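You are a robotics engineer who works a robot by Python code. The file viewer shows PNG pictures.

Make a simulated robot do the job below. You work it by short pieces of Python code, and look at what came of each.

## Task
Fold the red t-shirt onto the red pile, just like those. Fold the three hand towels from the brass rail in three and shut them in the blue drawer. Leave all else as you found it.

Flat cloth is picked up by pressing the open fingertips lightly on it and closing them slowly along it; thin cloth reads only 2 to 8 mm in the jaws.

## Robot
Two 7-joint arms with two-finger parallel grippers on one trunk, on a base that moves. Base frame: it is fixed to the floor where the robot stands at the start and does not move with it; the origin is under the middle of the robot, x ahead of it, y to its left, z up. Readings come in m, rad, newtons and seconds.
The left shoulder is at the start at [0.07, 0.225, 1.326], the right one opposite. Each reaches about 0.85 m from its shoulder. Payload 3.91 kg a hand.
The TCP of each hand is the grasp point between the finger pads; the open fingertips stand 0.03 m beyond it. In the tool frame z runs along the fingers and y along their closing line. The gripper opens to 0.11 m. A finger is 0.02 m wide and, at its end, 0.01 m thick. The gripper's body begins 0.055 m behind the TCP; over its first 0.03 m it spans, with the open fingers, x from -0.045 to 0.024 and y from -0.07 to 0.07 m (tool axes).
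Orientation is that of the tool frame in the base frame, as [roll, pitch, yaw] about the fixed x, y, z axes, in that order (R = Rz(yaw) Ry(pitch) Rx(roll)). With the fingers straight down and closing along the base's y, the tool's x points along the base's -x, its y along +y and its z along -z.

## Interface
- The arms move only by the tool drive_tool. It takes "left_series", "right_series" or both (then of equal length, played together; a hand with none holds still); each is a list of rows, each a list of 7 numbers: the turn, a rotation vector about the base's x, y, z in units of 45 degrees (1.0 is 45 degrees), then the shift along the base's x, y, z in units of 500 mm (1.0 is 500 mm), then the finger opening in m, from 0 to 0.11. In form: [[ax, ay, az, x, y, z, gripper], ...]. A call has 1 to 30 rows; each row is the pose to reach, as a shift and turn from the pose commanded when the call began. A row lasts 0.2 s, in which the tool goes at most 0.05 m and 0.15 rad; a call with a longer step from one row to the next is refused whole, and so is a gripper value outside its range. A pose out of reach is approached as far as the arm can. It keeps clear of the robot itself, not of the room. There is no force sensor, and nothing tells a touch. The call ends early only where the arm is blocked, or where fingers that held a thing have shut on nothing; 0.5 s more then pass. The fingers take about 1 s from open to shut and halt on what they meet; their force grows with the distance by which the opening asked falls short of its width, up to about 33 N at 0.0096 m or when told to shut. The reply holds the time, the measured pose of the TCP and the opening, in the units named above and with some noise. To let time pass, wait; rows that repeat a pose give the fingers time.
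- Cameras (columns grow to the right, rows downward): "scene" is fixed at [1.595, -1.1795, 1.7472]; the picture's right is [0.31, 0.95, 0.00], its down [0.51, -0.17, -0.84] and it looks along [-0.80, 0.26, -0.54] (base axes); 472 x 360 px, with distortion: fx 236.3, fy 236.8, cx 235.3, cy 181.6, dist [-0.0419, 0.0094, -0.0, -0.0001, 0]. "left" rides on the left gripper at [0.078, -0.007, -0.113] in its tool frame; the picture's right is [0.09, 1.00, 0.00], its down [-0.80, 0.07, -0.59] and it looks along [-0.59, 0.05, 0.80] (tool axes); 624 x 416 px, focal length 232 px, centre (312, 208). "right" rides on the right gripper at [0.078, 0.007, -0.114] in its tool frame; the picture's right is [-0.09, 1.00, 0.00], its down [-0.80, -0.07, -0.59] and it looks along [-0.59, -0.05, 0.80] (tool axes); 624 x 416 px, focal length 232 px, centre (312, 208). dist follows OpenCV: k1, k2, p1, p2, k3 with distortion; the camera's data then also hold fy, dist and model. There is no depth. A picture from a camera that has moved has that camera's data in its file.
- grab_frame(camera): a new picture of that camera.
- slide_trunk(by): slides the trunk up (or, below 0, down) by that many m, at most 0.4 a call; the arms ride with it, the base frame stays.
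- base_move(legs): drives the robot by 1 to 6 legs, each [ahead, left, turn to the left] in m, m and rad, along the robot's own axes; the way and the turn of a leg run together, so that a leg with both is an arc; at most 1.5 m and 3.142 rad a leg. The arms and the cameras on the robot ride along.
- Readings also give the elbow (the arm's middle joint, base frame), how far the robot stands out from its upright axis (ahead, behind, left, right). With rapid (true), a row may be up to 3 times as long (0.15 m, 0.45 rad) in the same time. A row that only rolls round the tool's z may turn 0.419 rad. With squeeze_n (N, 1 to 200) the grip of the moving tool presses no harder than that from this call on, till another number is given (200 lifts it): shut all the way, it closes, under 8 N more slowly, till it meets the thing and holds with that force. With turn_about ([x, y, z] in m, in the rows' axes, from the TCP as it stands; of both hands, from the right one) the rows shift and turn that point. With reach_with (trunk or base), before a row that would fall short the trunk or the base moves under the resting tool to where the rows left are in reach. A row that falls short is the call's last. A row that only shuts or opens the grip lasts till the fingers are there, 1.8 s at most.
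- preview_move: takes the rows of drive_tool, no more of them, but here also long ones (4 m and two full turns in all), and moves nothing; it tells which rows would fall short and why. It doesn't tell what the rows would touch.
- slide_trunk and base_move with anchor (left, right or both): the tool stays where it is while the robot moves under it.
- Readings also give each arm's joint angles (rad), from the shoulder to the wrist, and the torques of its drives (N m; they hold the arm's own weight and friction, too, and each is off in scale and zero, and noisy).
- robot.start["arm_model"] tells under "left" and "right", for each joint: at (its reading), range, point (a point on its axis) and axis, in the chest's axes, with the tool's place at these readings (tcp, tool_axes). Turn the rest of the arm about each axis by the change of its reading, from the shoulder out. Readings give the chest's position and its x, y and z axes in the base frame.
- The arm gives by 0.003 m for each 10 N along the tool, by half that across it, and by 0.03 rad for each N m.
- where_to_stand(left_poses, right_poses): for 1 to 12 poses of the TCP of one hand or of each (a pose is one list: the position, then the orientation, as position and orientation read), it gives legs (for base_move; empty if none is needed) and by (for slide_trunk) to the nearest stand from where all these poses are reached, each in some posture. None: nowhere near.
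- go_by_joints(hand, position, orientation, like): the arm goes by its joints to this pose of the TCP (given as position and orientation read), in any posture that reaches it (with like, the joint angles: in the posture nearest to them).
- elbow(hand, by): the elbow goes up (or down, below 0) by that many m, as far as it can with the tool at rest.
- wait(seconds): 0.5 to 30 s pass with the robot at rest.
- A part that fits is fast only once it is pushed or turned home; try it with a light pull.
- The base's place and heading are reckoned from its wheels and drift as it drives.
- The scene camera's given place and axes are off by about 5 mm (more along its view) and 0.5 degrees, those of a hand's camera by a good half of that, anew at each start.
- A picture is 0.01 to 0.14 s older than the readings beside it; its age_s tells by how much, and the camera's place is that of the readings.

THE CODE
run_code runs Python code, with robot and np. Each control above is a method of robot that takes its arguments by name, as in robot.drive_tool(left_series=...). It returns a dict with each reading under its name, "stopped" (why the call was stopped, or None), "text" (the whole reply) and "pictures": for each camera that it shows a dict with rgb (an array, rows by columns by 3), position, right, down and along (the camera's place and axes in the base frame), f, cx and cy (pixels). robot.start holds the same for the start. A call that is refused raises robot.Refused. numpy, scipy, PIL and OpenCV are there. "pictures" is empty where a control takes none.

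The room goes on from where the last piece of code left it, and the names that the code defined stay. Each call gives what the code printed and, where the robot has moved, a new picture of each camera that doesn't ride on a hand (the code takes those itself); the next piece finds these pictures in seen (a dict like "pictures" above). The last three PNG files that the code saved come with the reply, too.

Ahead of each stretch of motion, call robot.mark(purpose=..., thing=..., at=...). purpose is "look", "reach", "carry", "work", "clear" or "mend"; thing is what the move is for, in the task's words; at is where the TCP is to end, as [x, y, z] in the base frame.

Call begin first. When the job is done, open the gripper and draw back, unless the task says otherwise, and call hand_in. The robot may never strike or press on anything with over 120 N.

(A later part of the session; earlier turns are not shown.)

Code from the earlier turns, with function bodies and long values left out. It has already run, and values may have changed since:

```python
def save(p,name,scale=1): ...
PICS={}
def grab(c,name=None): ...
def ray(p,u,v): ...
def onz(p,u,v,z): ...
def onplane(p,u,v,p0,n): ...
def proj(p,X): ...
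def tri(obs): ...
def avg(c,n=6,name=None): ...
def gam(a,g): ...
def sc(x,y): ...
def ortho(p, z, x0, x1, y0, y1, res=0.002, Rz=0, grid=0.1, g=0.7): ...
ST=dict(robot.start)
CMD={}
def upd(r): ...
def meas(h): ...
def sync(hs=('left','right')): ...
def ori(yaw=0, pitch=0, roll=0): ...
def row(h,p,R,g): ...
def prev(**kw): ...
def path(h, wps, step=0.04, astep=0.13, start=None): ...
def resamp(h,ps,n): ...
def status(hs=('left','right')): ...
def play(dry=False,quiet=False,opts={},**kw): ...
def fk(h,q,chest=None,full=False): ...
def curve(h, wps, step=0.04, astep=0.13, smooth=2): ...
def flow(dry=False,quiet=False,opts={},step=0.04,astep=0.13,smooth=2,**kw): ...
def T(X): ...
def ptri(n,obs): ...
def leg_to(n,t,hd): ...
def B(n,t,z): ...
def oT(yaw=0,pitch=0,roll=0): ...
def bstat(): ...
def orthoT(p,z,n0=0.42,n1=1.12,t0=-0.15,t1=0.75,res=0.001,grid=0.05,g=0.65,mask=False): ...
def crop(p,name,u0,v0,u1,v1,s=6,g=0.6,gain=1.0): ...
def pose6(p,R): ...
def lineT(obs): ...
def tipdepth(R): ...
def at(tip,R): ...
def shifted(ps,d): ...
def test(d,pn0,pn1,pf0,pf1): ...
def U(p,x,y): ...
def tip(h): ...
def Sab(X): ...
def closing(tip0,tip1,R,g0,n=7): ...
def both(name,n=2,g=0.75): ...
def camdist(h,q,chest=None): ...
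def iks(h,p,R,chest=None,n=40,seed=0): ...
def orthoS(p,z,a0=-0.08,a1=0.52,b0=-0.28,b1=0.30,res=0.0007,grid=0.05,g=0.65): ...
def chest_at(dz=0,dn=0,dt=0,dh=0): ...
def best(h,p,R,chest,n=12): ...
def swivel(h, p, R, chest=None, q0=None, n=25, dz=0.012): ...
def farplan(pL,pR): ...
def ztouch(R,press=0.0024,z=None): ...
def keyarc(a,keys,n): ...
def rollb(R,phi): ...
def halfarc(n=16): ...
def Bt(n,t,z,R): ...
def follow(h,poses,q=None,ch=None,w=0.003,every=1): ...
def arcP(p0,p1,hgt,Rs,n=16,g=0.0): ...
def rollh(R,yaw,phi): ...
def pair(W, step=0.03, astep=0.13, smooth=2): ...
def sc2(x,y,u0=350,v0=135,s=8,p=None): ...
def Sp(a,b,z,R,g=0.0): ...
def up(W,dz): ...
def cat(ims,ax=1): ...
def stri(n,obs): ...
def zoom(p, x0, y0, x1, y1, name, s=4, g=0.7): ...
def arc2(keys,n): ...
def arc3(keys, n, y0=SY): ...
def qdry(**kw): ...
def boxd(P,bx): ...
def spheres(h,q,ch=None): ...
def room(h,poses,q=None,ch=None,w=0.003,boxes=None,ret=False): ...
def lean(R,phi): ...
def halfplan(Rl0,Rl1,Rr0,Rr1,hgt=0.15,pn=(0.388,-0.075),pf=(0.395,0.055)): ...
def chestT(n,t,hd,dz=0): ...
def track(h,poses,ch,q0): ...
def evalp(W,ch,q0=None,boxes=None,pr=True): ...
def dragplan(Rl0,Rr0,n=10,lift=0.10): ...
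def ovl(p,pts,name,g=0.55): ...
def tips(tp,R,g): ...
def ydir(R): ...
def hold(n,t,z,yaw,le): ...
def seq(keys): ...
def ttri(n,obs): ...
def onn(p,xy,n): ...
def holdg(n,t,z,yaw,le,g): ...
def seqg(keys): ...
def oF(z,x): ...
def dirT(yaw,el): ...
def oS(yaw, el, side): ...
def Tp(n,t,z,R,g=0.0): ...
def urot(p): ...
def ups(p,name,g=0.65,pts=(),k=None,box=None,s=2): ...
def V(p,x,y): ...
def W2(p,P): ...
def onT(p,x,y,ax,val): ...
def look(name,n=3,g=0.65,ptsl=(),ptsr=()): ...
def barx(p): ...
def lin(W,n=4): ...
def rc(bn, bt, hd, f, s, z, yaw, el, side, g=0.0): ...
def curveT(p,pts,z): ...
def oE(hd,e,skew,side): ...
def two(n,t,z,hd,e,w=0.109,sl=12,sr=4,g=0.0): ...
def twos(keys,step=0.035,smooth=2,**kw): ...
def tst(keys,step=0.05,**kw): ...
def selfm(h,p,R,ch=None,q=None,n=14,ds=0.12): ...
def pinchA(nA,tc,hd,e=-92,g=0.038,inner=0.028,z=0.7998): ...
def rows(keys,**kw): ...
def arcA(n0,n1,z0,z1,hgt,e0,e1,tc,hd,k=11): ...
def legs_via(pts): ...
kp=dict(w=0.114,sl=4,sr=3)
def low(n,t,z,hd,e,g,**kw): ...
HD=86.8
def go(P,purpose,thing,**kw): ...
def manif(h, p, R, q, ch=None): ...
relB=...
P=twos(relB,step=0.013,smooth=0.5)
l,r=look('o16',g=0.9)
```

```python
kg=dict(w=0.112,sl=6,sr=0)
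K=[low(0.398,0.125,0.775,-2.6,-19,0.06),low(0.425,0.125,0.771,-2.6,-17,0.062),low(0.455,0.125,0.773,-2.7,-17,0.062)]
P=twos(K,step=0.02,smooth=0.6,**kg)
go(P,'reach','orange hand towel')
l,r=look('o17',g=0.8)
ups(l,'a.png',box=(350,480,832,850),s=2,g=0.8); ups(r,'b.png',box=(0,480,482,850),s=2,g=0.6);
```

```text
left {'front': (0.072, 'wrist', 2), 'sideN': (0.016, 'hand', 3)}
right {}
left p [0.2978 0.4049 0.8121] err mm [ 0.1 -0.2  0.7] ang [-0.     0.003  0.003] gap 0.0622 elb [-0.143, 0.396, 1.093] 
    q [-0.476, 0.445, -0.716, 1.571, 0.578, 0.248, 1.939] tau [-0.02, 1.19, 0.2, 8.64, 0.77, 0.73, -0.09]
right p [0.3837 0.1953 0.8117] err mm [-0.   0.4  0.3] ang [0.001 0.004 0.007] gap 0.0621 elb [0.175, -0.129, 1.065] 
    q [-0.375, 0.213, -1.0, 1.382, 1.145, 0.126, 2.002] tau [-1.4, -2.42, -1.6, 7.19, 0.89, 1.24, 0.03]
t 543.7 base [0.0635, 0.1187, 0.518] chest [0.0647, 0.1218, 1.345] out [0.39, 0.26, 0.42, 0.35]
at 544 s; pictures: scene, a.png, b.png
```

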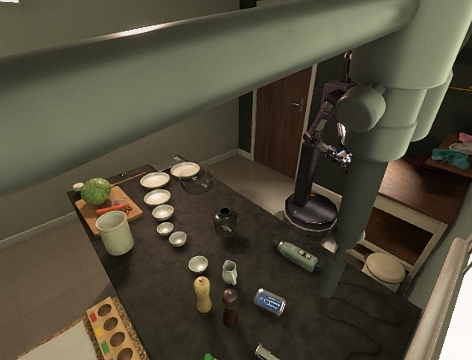

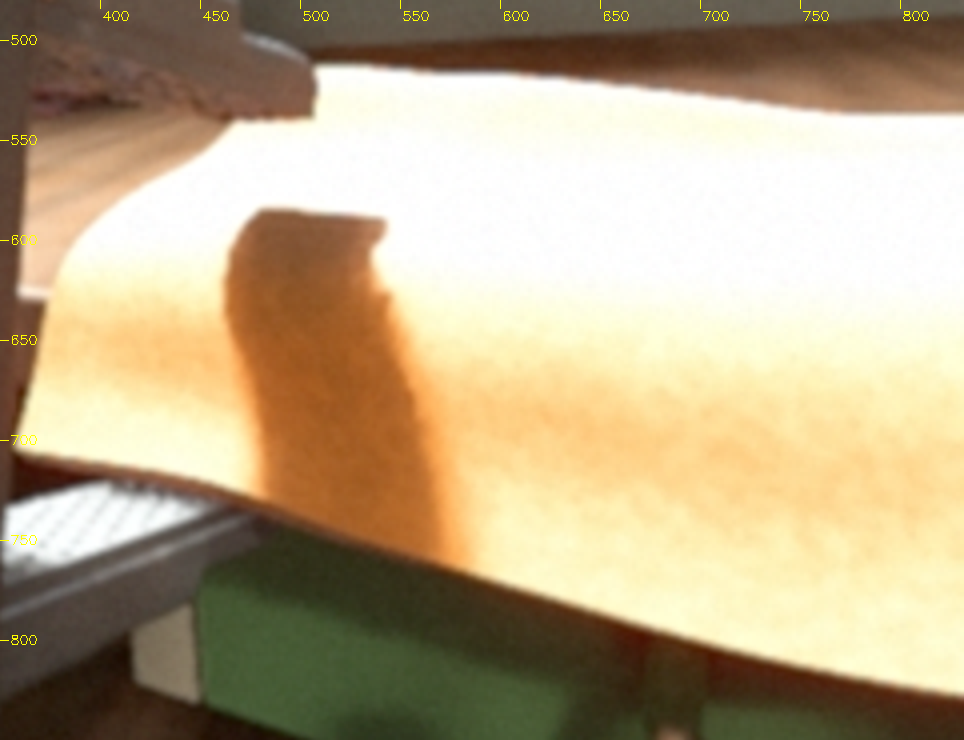

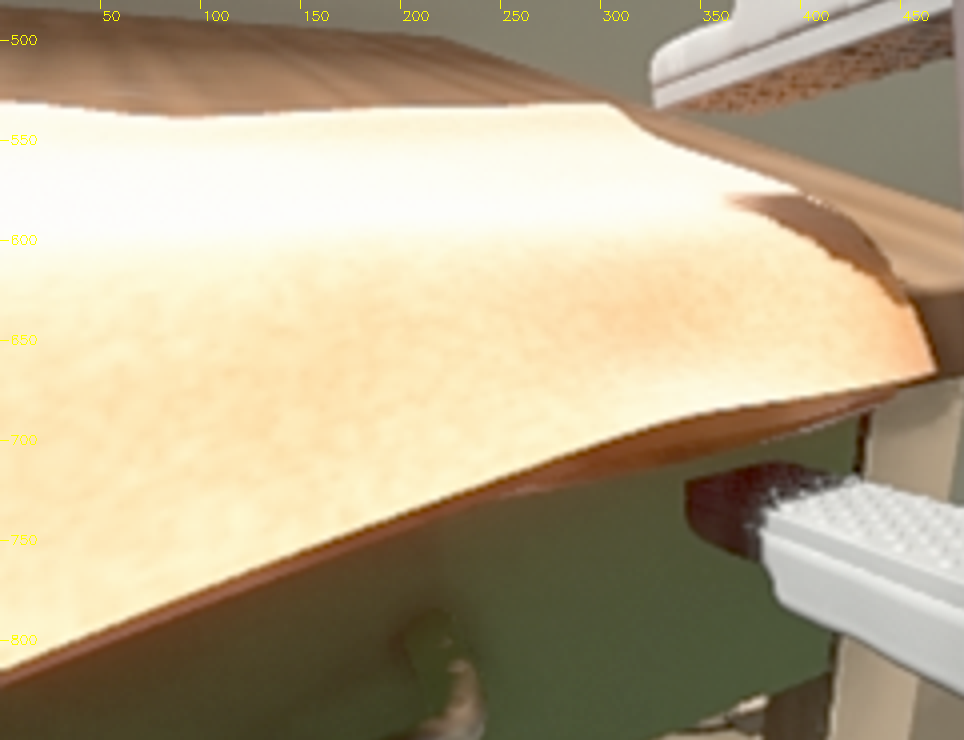

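```python
K=[low(0.4535,0.125,0.783,-2.7,-18,0.05),low(0.4535,0.125,0.793,-2.7,-19,0.035),low(0.4535,0.125,0.800,-2.7,-20,0.022),low(0.4535,0.125,0.803,-2.7,-20,0.011)]
K.append(K[-1][:5]+(dict(g=0.0),))
P=rows(K,**kg)
go(P,'reach','orange hand towel',opts=dict(squeeze_n=20))
l,r=look('o18',g=0.8); print(ST['left_finger_gap'],ST['right_finger_gap'])
ups(l,'a.png',box=(350,480,832,850),s=2,g=0.8); ups(r,'b.png',box=(0,480,482,850),s=2,g=0.6);
```

```text
left {'sideN': (0.02, 'hand', 0)}
right {}
left p [0.2903 0.4013 0.8187] err mm [ 0.  -0.3  0.3] ang [-0.003  0.001  0.001] gap 0.017 elb [-0.154, 0.401, 1.1] 
    q [-0.513, 0.478, -0.71, 1.648, 0.565, 0.176, 1.93] tau [-0.5, 1.08, 0.42, 8.74, 0.75, 0.73, -0.08]
right p [0.3757 0.192  0.8185] err mm [-0.6  0.6  0.1] ang [0.005 0.002 0.002] gap 0.0102 elb [0.171, -0.14, 1.07] 
    q [-0.407, 0.237, -1.005, 1.466, 1.138, 0.07, 1.958] tau [-1.85, -2.33, -1.72, 6.37, 0.81, 0.98, 0.02]
t 546.9 base [0.0635, 0.1187, 0.518] chest [0.0649, 0.122, 1.345] out [0.37, 0.26, 0.43, 0.36]
0.017 0.0102
at 547 s; pictures: scene, a.png, b.png
```

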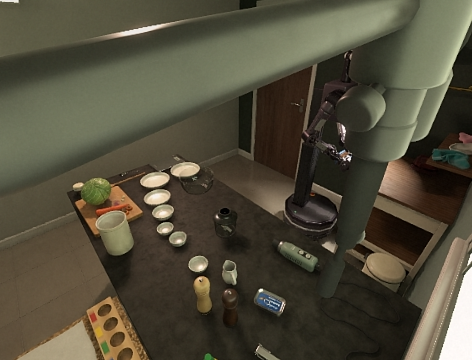

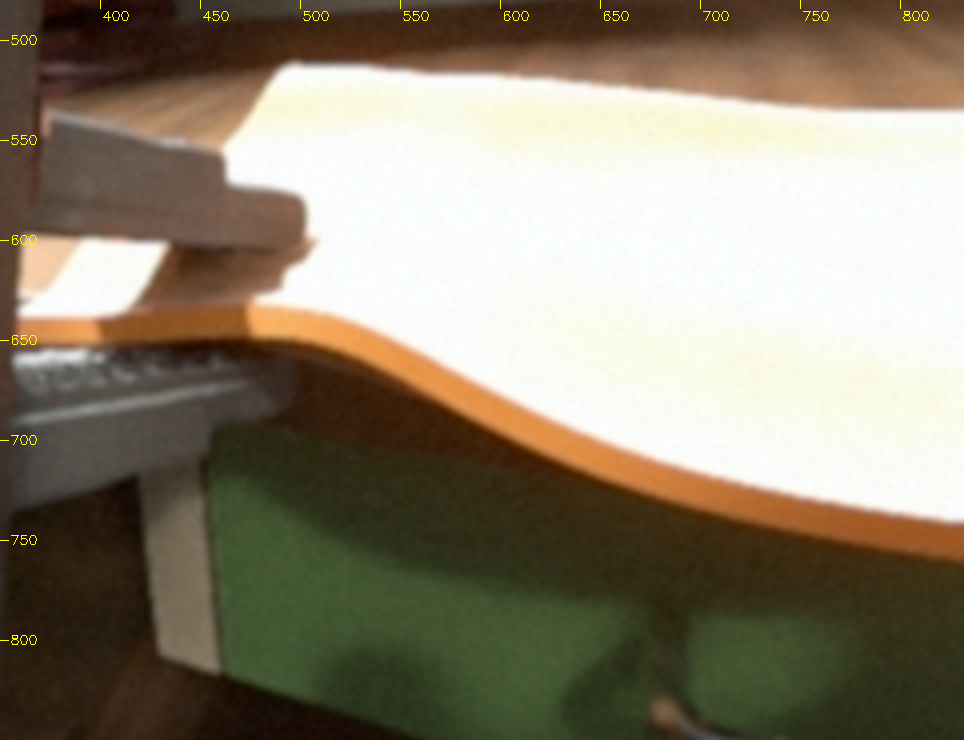

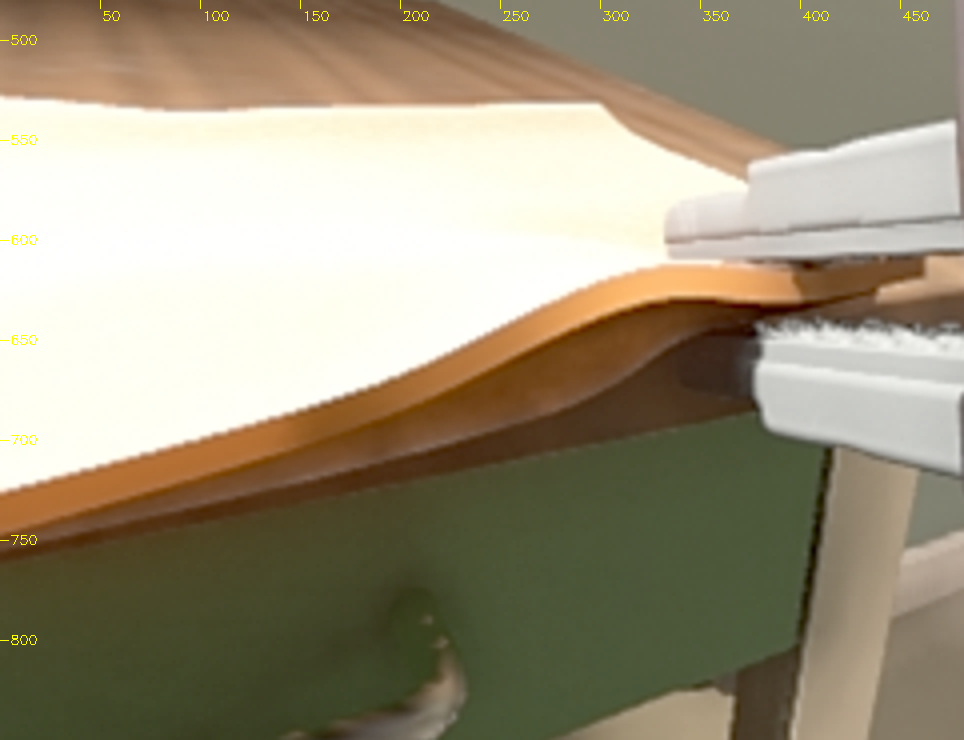

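```python
P=tst([(0.457,0.125,0.835,-2.5,-23),(0.466,0.125,0.88,-1,-30)],step=0.02,smooth=1,**kg)
go(P,'carry','orange hand towel')
l,r=look('o19',g=0.75)
```

```text
5 every row is in reach
left {'sideN': (0.037, 'hand', 0)}
right {}
left p [0.299  0.4046 0.8952] err mm [-0.1 -0.3  0.3] ang [ 0.005  0.001 -0.   ] gap 0.017 elb [-0.176, 0.424, 1.124] 
    q [-0.586, 0.595, -0.674, 2.042, 0.559, -0.25, 1.85] tau [-0.39, 1.08, 0.98, 9.8, 0.75, 0.76, -0.09]
right p [0.3908 0.1972 0.8953] err mm [-0.5 -0.1  0.3] ang [0.007 0.002 0.001] gap 0.0099 elb [0.187, -0.179, 1.084] 
    q [-0.443, 0.382, -1.009, 1.923, 1.115, -0.269, 1.688] tau [-0.58, -1.98, -1.2, 7.81, 0.39, 1.28, 0.03]
t 548.4 base [0.0635, 0.1187, 0.518] chest [0.0652, 0.1218, 1.345] out [0.38, 0.26, 0.46, 0.39]
at 549 s; pictures: scene, a.png, b.png
```

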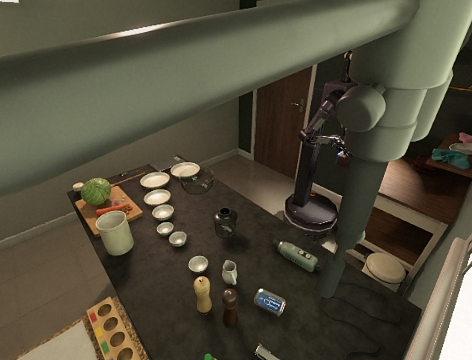

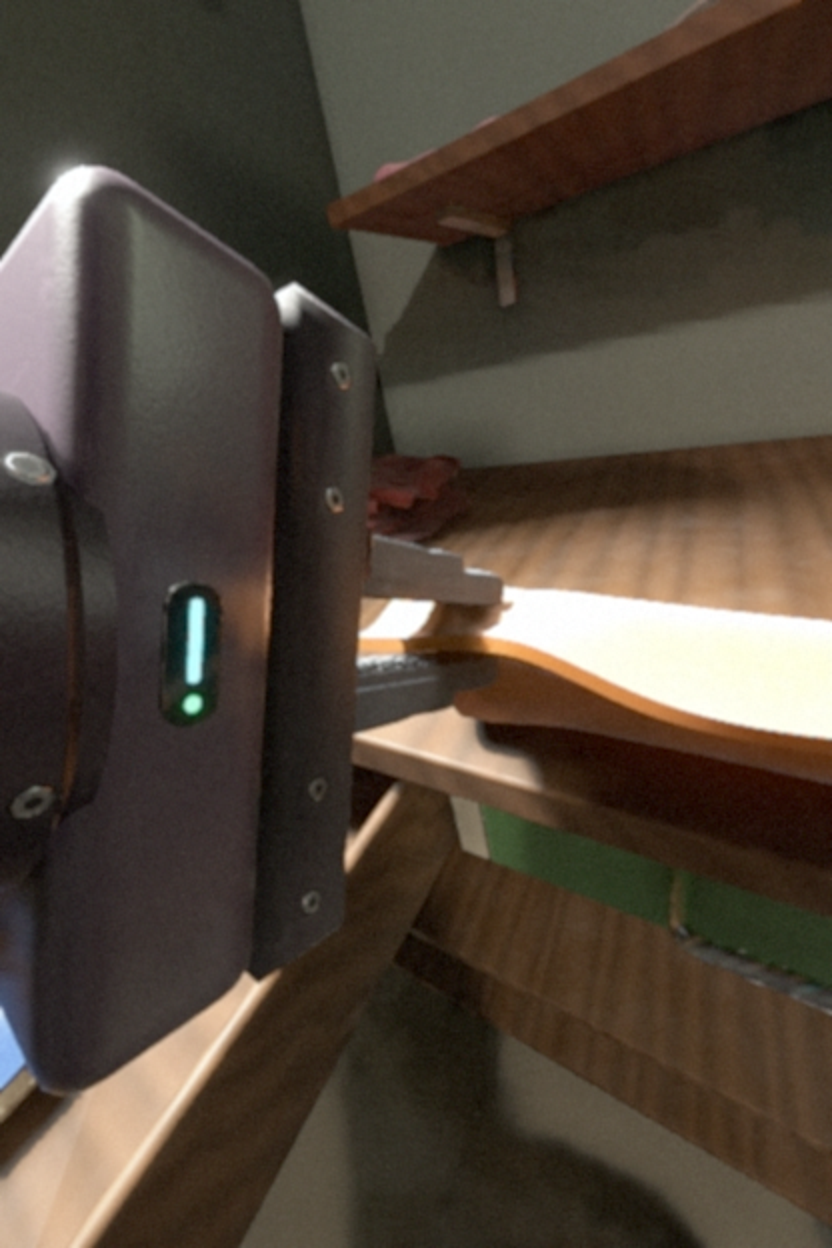

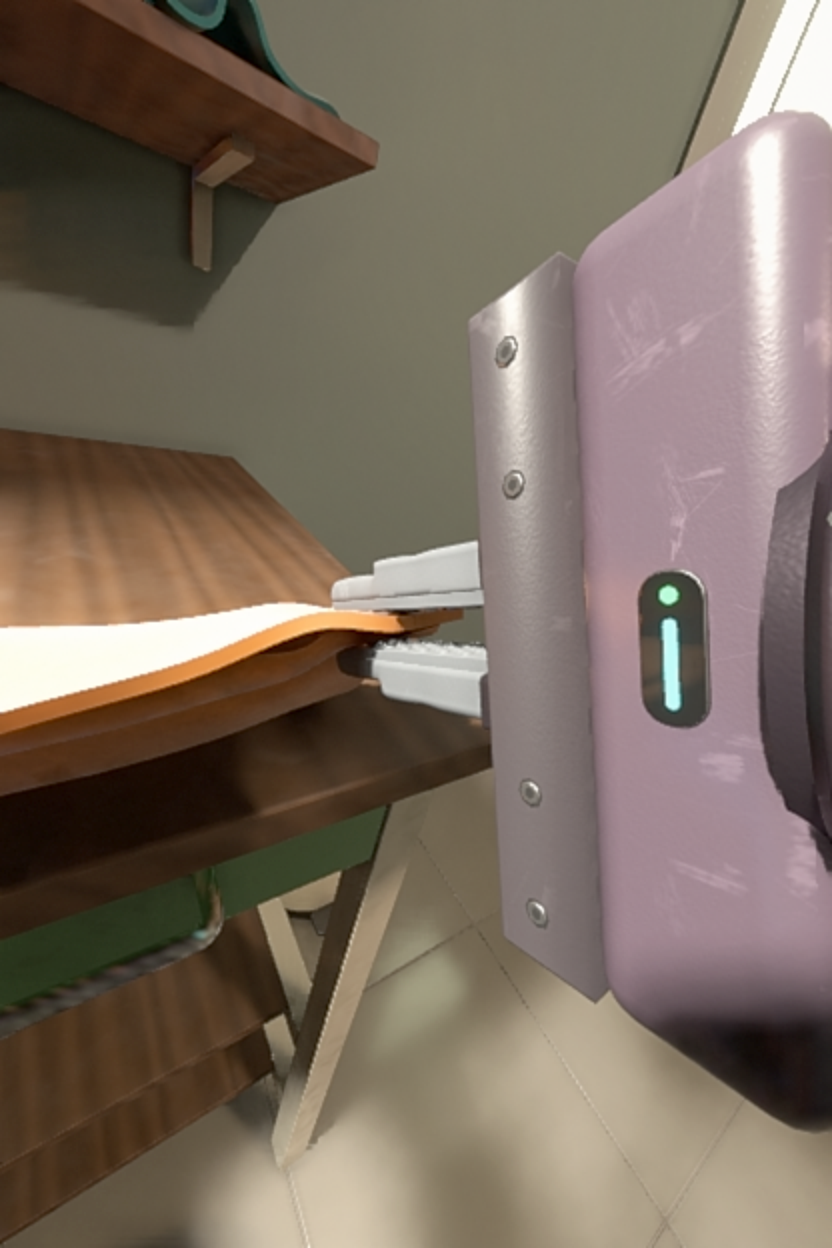

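```python
kg=dict(w=0.112,sl=9,sr=-1)
P=tst([(0.488,0.127,0.928,4,-40),(0.518,0.129,0.968,10,-49),(0.535,0.13,0.985,14,-54)],step=0.028,**kg)
go(P,'carry','orange hand towel')
l,r=look('o20',g=0.75)
if min(ST['left_finger_gap'],ST['right_finger_gap'])>0.0065:
    robot.mark(purpose='carry',thing='orange hand towel',at=[float(x) for x in B(0.175,0.47,1.01)])
    r=robot.base_move(legs=[leg_to(0.2,0.06,76)]); upd(r); sync(); print(r['stopped']); bstat(); status()
    l,r=look('o21',g=0.75)
```

```text
6 every row is in reach
left {}
right {}
left p [0.3428 0.4236 1.0095] err mm [-0.2 -0.   0.5] ang [-0.003  0.001  0.002] gap 0.0136 elb [-0.076, 0.456, 1.078] 
    q [-0.147, 0.517, -0.81, 2.337, 0.979, -1.283, 1.628] tau [4.03, 1.36, 2.17, 9.71, 0.07, 0.48, -0.05]
right p [0.4861 0.2463 1.009 ] err mm [-0.3  0.1 -0.3] ang [ 0.008  0.005 -0.   ] gap 0.0078 elb [0.267, -0.107, 1.054] 
    q [-0.079, 0.293, -0.745, 2.206, 1.037, -1.314, 1.157] tau [5.99, -1.92, 3.1, 8.41, -0.39, 0.77, -0.07]
t 551.3 base [0.0635, 0.1187, 0.518] chest [0.0668, 0.1226, 1.3455] out [0.46, 0.26, 0.44, 0.37]
None
base T [0.1998 0.0616 0.    ] 76.18434662010338
left T [0.1774 0.4724 1.0092] elbow T [-0.1421  0.2064  1.082 ]
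right T [0.4044 0.4528 1.0092] elbow T [0.5077 0.0501 1.054 ]
left p [-0.0389  0.5031  1.0092] err mm [0. 0. 0.] ang [0. 0. 0.] gap 0.0074 elb [-0.216, 0.127, 1.082] 
    q [-0.103, 0.548, -0.86, 2.334, 1.023, -1.292, 1.639] tau [4.23, 0.54, 3.16, 8.92, -0.03, 0.42, -0.06]
right p [0.1751 0.5813 1.0092] err mm [0. 0. 0.] ang [0. 0. 0.] gap 0.0078 elb [0.439, 0.26, 1.054] 
    q [-0.077, 0.295, -0.747, 2.206, 1.04, -1.318, 1.159] tau [6.18, -2.05, 3.15, 8.0, -0.56, 0.83, -0.16]
t 555.6 base [0.155, 0.1403, 1.766] chest [0.1558, 0.1446, 1.3455] out [0.46, 0.26, 0.45, 0.37]
at 556 s; pictures: scene, a.png, b.png
```

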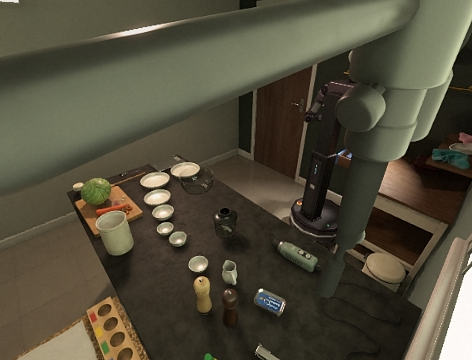

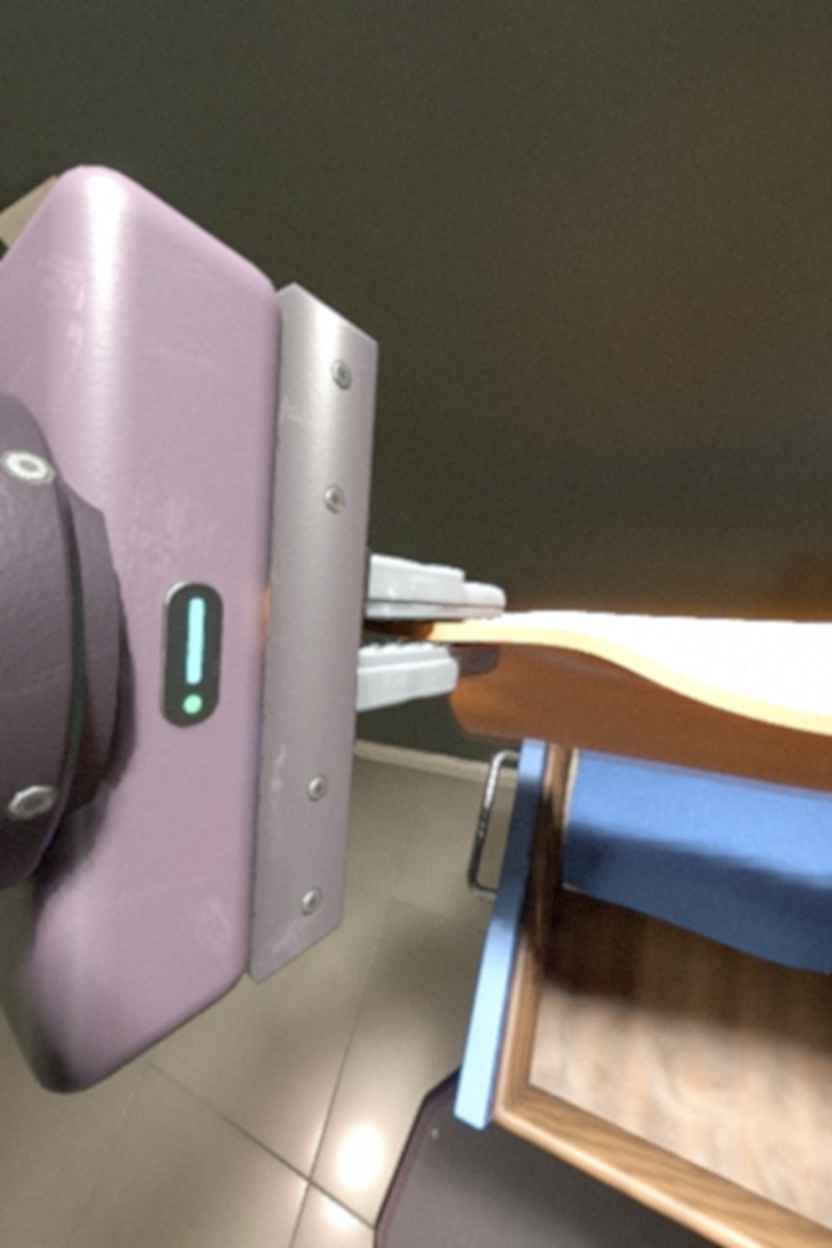

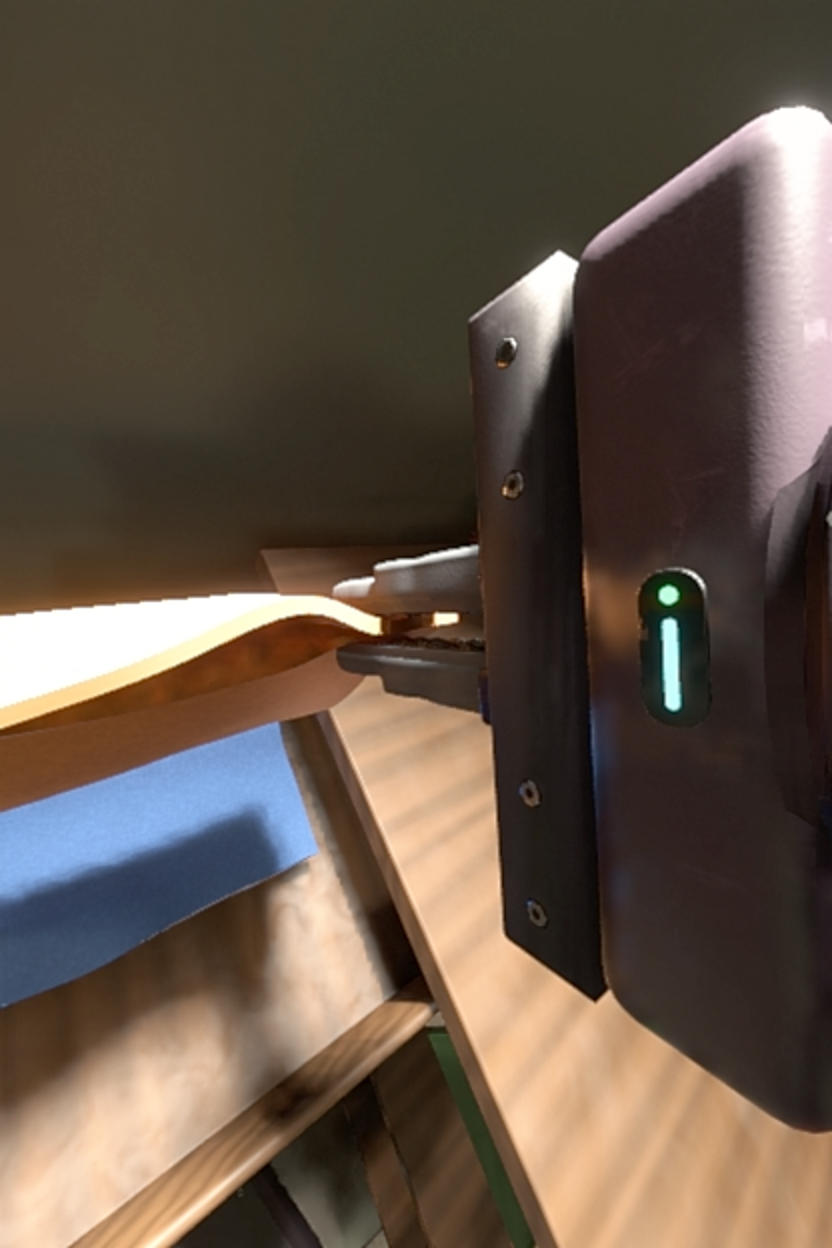

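```python
print('blue corner',onT(l,453,1115,'z',0.776),'inner',onT(l,546,742,'z',0.776))
print('table',onT(r,261,549,'z',0.8),onT(r,327,712,'z',0.8),onT(r,555,1245,'z',0.8))
print('blue towel',onT(l,563,885,'z',0.705),onT(r,317,853,'z',0.705),onT(l,830,972,'z',0.70))
for z in (0.86,0.87,0.88): print('towel corners',z,onT(l,465,735,'z',z),onT(r,335,708,'z',z))
print(T(tip('left')),T(tip('right')))
ttri('blue far L',[V(PICS['Lc23'],523,548),V(PICS['Lo14'],122,177)])
ttri('blue near L',[V(PICS['Lc23'],487,725),V(PICS['Lo14'],36,268),V(PICS['Lo12'],214,292)])
print(onT(PICS['Lo14'],122,177,'n',0.19),onT(PICS['Lo14'],36,268,'n',0.185))
```

```text
blue corner [0.1504 0.321  0.776 ] inner [0.176 0.531 0.776]
table [0.4888 0.6718 0.8   ] [0.4788 0.5071 0.8   ] [0.4665 0.2077 0.8   ]
blue towel [0.1883 0.4488 0.705 ] [0.4668 0.4291 0.705 ] [0.3432 0.4376 0.7   ]
towel corners 0.86 [0.1431 0.497  0.86  ] [0.4535 0.4868 0.86  ]
towel corners 0.87 [0.1465 0.4932 0.87  ] [0.448  0.4833 0.87  ]
towel corners 0.88 [0.15   0.4894 0.88  ] [0.4426 0.4797 0.88  ]
[0.1834 0.4894 0.9852] [0.4062 0.4704 0.9849]
blue far L [0.196 0.566 0.724] [[4.4, 1.3], [-0.6, 3.3]]
blue near L [0.188 0.446 0.709] [[0.5, 0.3], [-0.2, 0.3], [-0.2, 0.1]]
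[0.19   0.5653 0.7179] [0.185  0.4472 0.7076]
at 556 s; pictures: none, as the robot has not moved
```

```python
kg=dict(w=0.110,sl=10,sr=-4)
P1=twos([(0.311,0.545,0.963,86,-62),(0.320,0.575,0.925,HD,-70)],step=0.03,**kg)
sv={h:list(CMD[h]) for h in CMD}
for h in P1: CMD[h]=list(P1[h][-1])
P2=twos([(0.321,0.576,0.908,HD,-72),(0.332,0.577,0.888,HD,-73),(0.334,0.578,0.848,HD,-74)],step=0.015,smooth=0.6,**kg)
CMD.update(sv)
go({h:P1[h]+P2[h] for h in P1},'carry','orange hand towel')
l,r=look('o22',g=0.75)
```

```text
left {'wall': (0.042, 'hand', 10)}
right {'wall': (0.057, 'hand', 10)}
left p [-0.0462  0.615   0.8761] err mm [-0.7  0.3 -0.3] ang [0.001 0.002 0.001] gap 0.0074 elb [-0.032, 0.196, 1.05] 
    q [-0.005, -0.155, -0.197, 1.635, 0.367, -1.316, 1.541] tau [7.89, -6.05, -1.68, 9.71, -0.29, 0.13, -0.14]
right p [0.1618 0.6977 0.8768] err mm [0.1 0.3 0. ] ang [-0.003  0.    -0.002] gap 0.0078 elb [0.305, 0.3231, 1.059] 
    q [0.208, -0.131, -0.333, 1.401, 0.703, -1.316, 1.028] tau [13.84, -4.02, -0.95, 9.03, -0.21, 0.32, -0.04]
t 559.4 base [0.155, 0.1403, 1.764] chest [0.1557, 0.1465, 1.3456] out [0.59, 0.26, 0.29, 0.29]
at 560 s; pictures: scene, a.png, b.png
```

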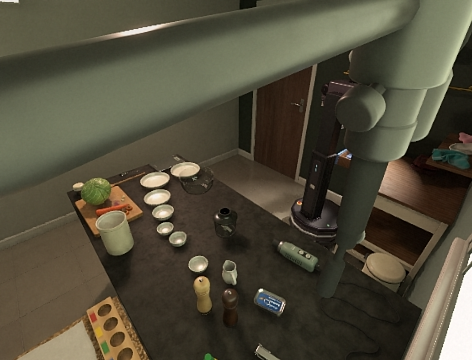

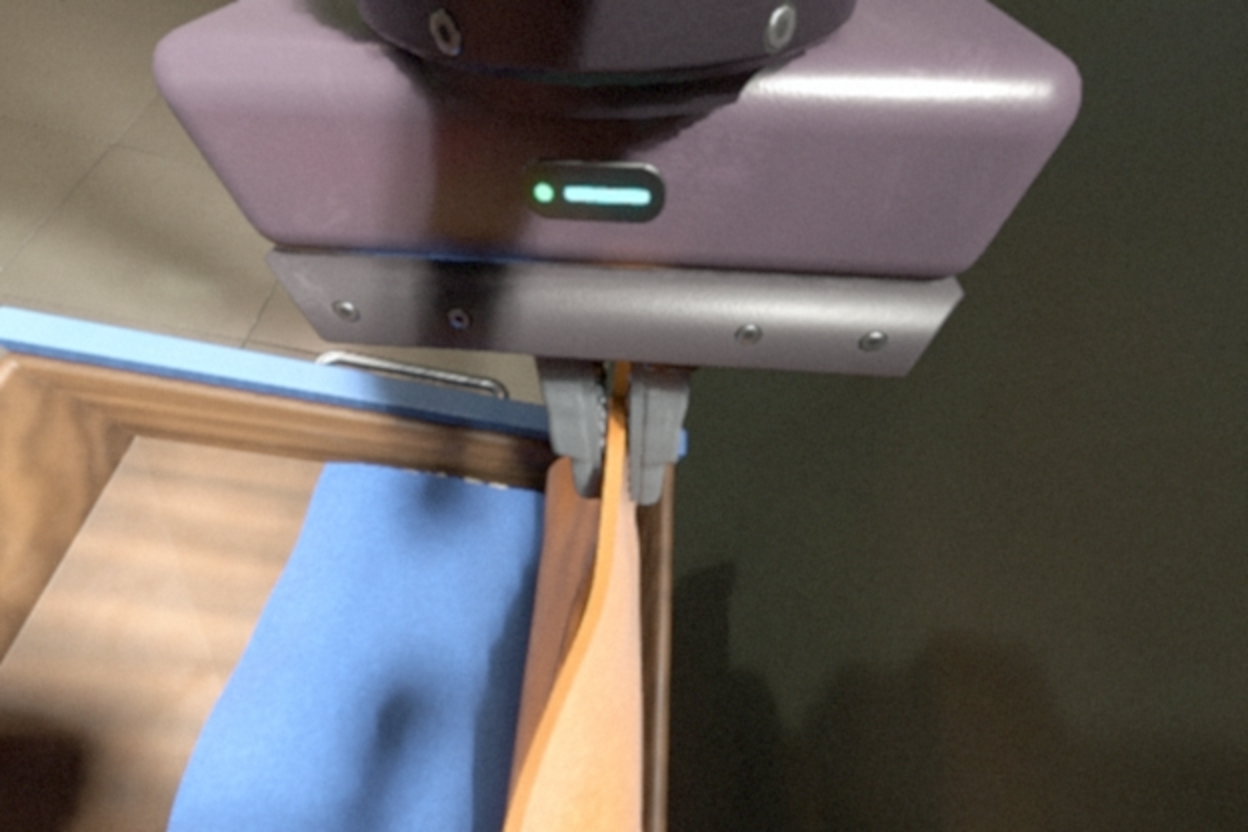

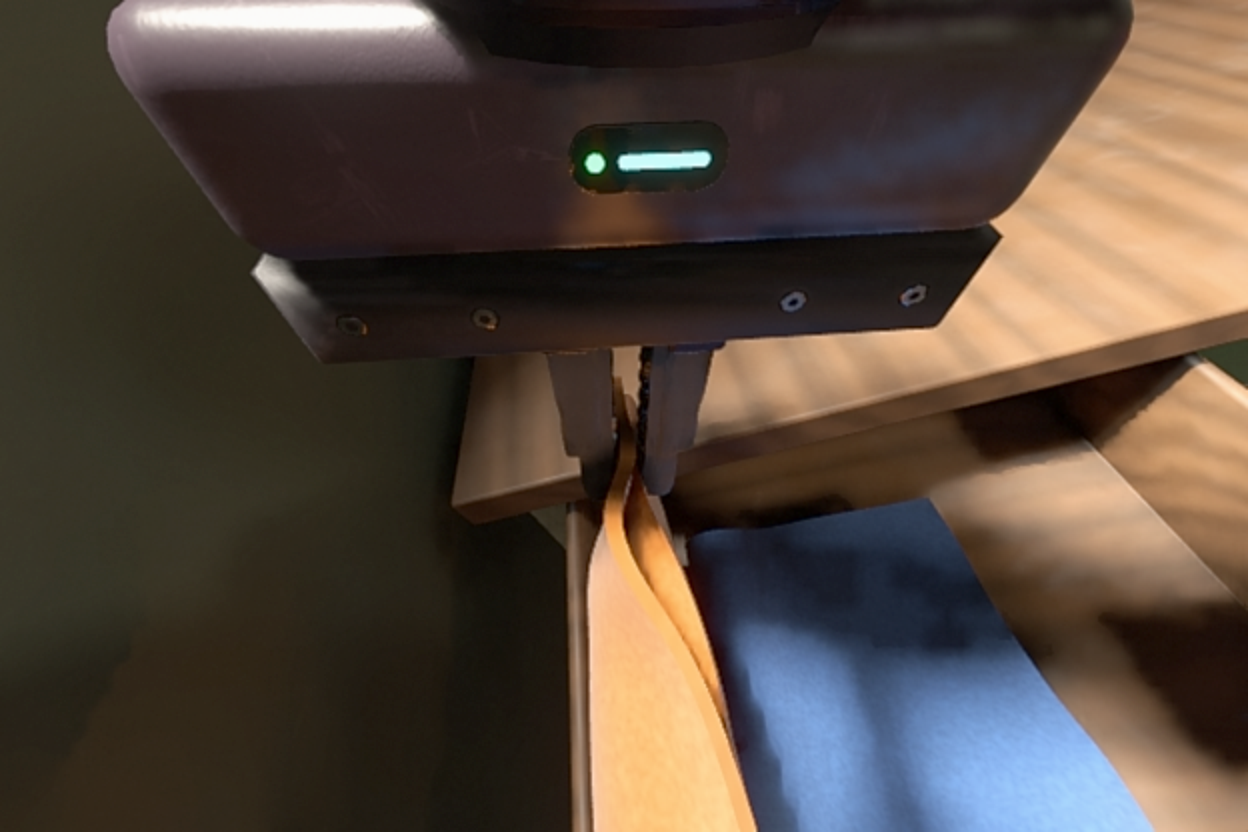

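```python
P=twos([(0.335,0.575,0.83,HD,-74),(0.335,0.556,0.806,HD,-73),(0.334,0.521,0.776,HD,-72),(0.332,0.484,0.754,HD,-70)],step=0.022,smooth=1,**kg)
go(P,'carry','orange hand towel')
l,r=look('o23',g=0.75)
```

```text
left {'wall': (0.048, 'hand', 0), 'front': (0.034, 'hand', 6), 'sideN': (0.079, 'hand', 6)}
right {'wall': (0.063, 'hand', 0), 'table': (0.027, 'hand', 6), 'sideN': (0.072, 'hand', 6)}
left p [-0.0072  0.5269  0.7827] err mm [-0.3  0.1  0.9] ang [-0.001 -0.001 -0.001] gap 0.0074 elb [-0.014, 0.109, 1.057] 
    q [-0.305, -0.155, -0.241, 1.62, 0.281, -0.942, 1.614] tau [4.38, -6.39, -2.7, 9.93, -0.3, 0.15, -0.09]
right p [0.2014 0.6095 0.7827] err mm [ 1.1 -0.   0.6] ang [-0.003  0.002 -0.002] gap 0.0078 elb [0.33, 0.219, 1.049] 
    q [-0.159, -0.12, -0.223, 1.518, 0.405, -0.997, 1.189] tau [7.33, -3.54, -2.33, 8.5, -0.06, 0.5, -0.02]
t 561.6 base [0.155, 0.1403, 1.764] chest [0.1564, 0.1444, 1.3451] out [0.49, 0.26, 0.29, 0.29]
at 562 s; pictures: scene, a.png, b.png
```

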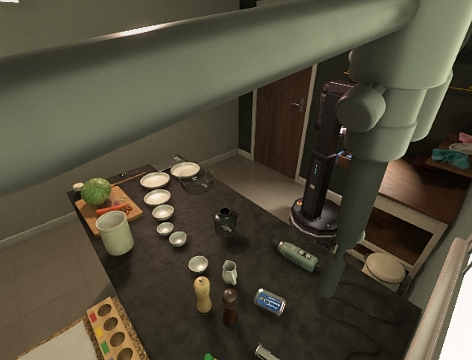

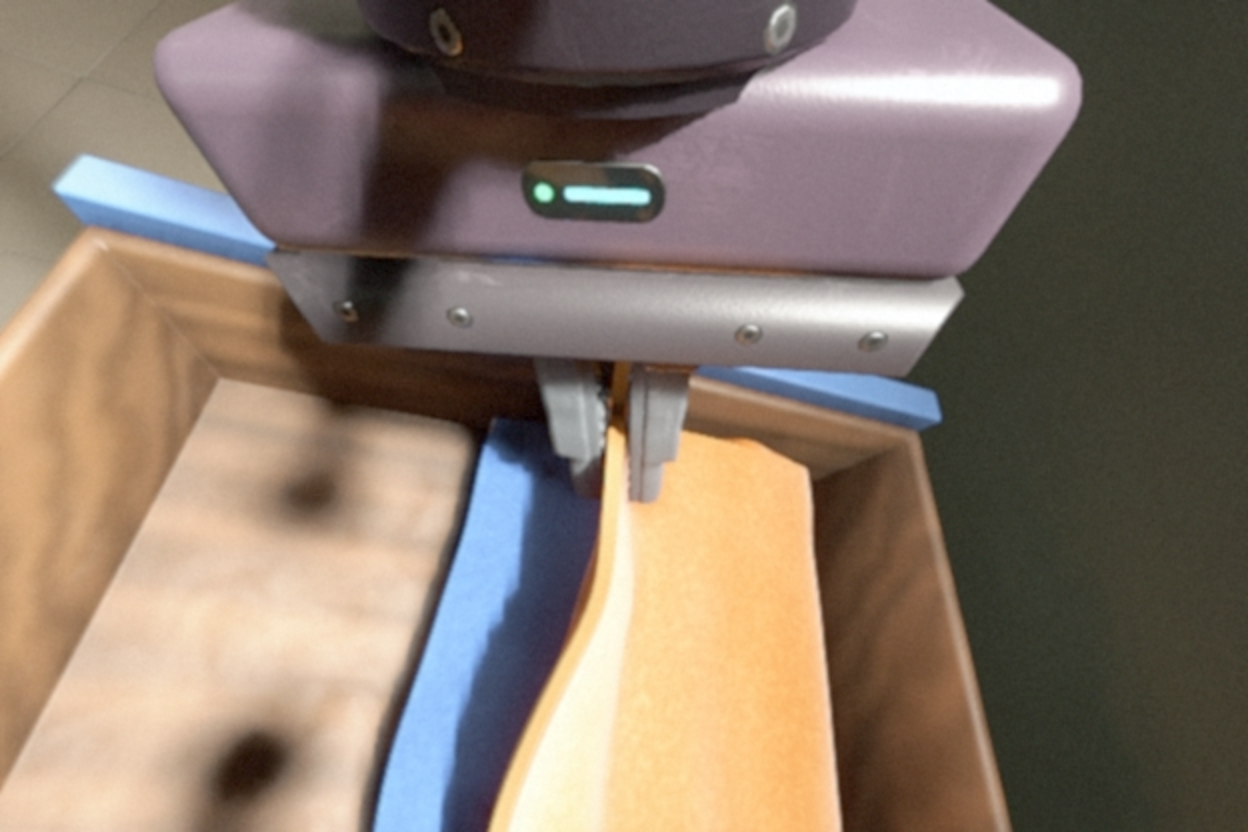

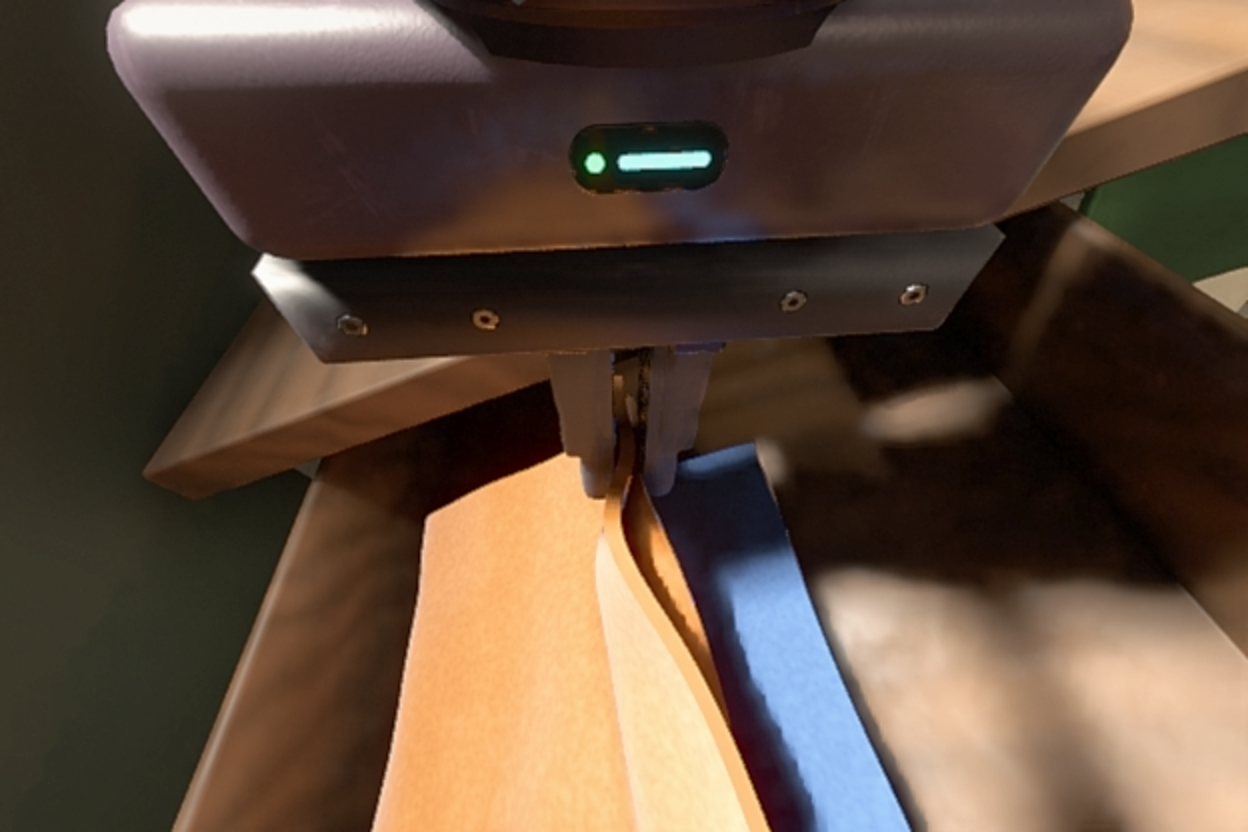

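```python
P=twos([(0.3315,0.475,0.754,HD,-69,dict(g=0.016)),(0.331,0.464,0.756,HD,-68,dict(g=0.036)),(0.330,0.45,0.761,HD,-67,dict(g=0.042)),(0.329,0.426,0.779,HD,-65,dict(g=0.042)),(0.322,0.415,0.85,86,-56,dict(g=0.036))],step=0.014,smooth=0.6,**kg)
go(P,'clear','orange hand towel',opts=dict(squeeze_n=200))
l,r=look('o24',g=0.8)
```

```text
left {'front': (0.032, 'hand', 0), 'sideN': (0.059, 'hand', 2)}
right {'table': (0.026, 'hand', 0), 'sideN': (0.057, 'hand', 2)}
left p [0.0143 0.4555 0.8747] err mm [-0.5  0.   0.2] ang [-0.001  0.003  0.004] gap 0.0352 elb [-0.037, 0.006, 1.096] 
    q [-0.649, 0.002, -0.517, 2.051, 0.581, -0.728, 1.475] tau [-0.21, -5.19, -3.38, 9.31, -0.4, 0.42, -0.08]
right p [0.2238 0.5352 0.8749] err mm [ 0.6 -0.   0.1] ang [-0.002 -0.004 -0.003] gap 0.0371 elb [0.364, 0.099, 1.088] 
    q [-0.597, -0.08, -0.284, 2.049, 0.405, -0.831, 1.152] tau [1.17, -2.45, -2.87, 8.87, -0.37, 0.67, -0.02]
t 565.0 base [0.155, 0.1403, 1.764] chest [0.1564, 0.1435, 1.3453] out [0.42, 0.26, 0.29, 0.28]
at 565 s; pictures: scene, a.png, b.png
```

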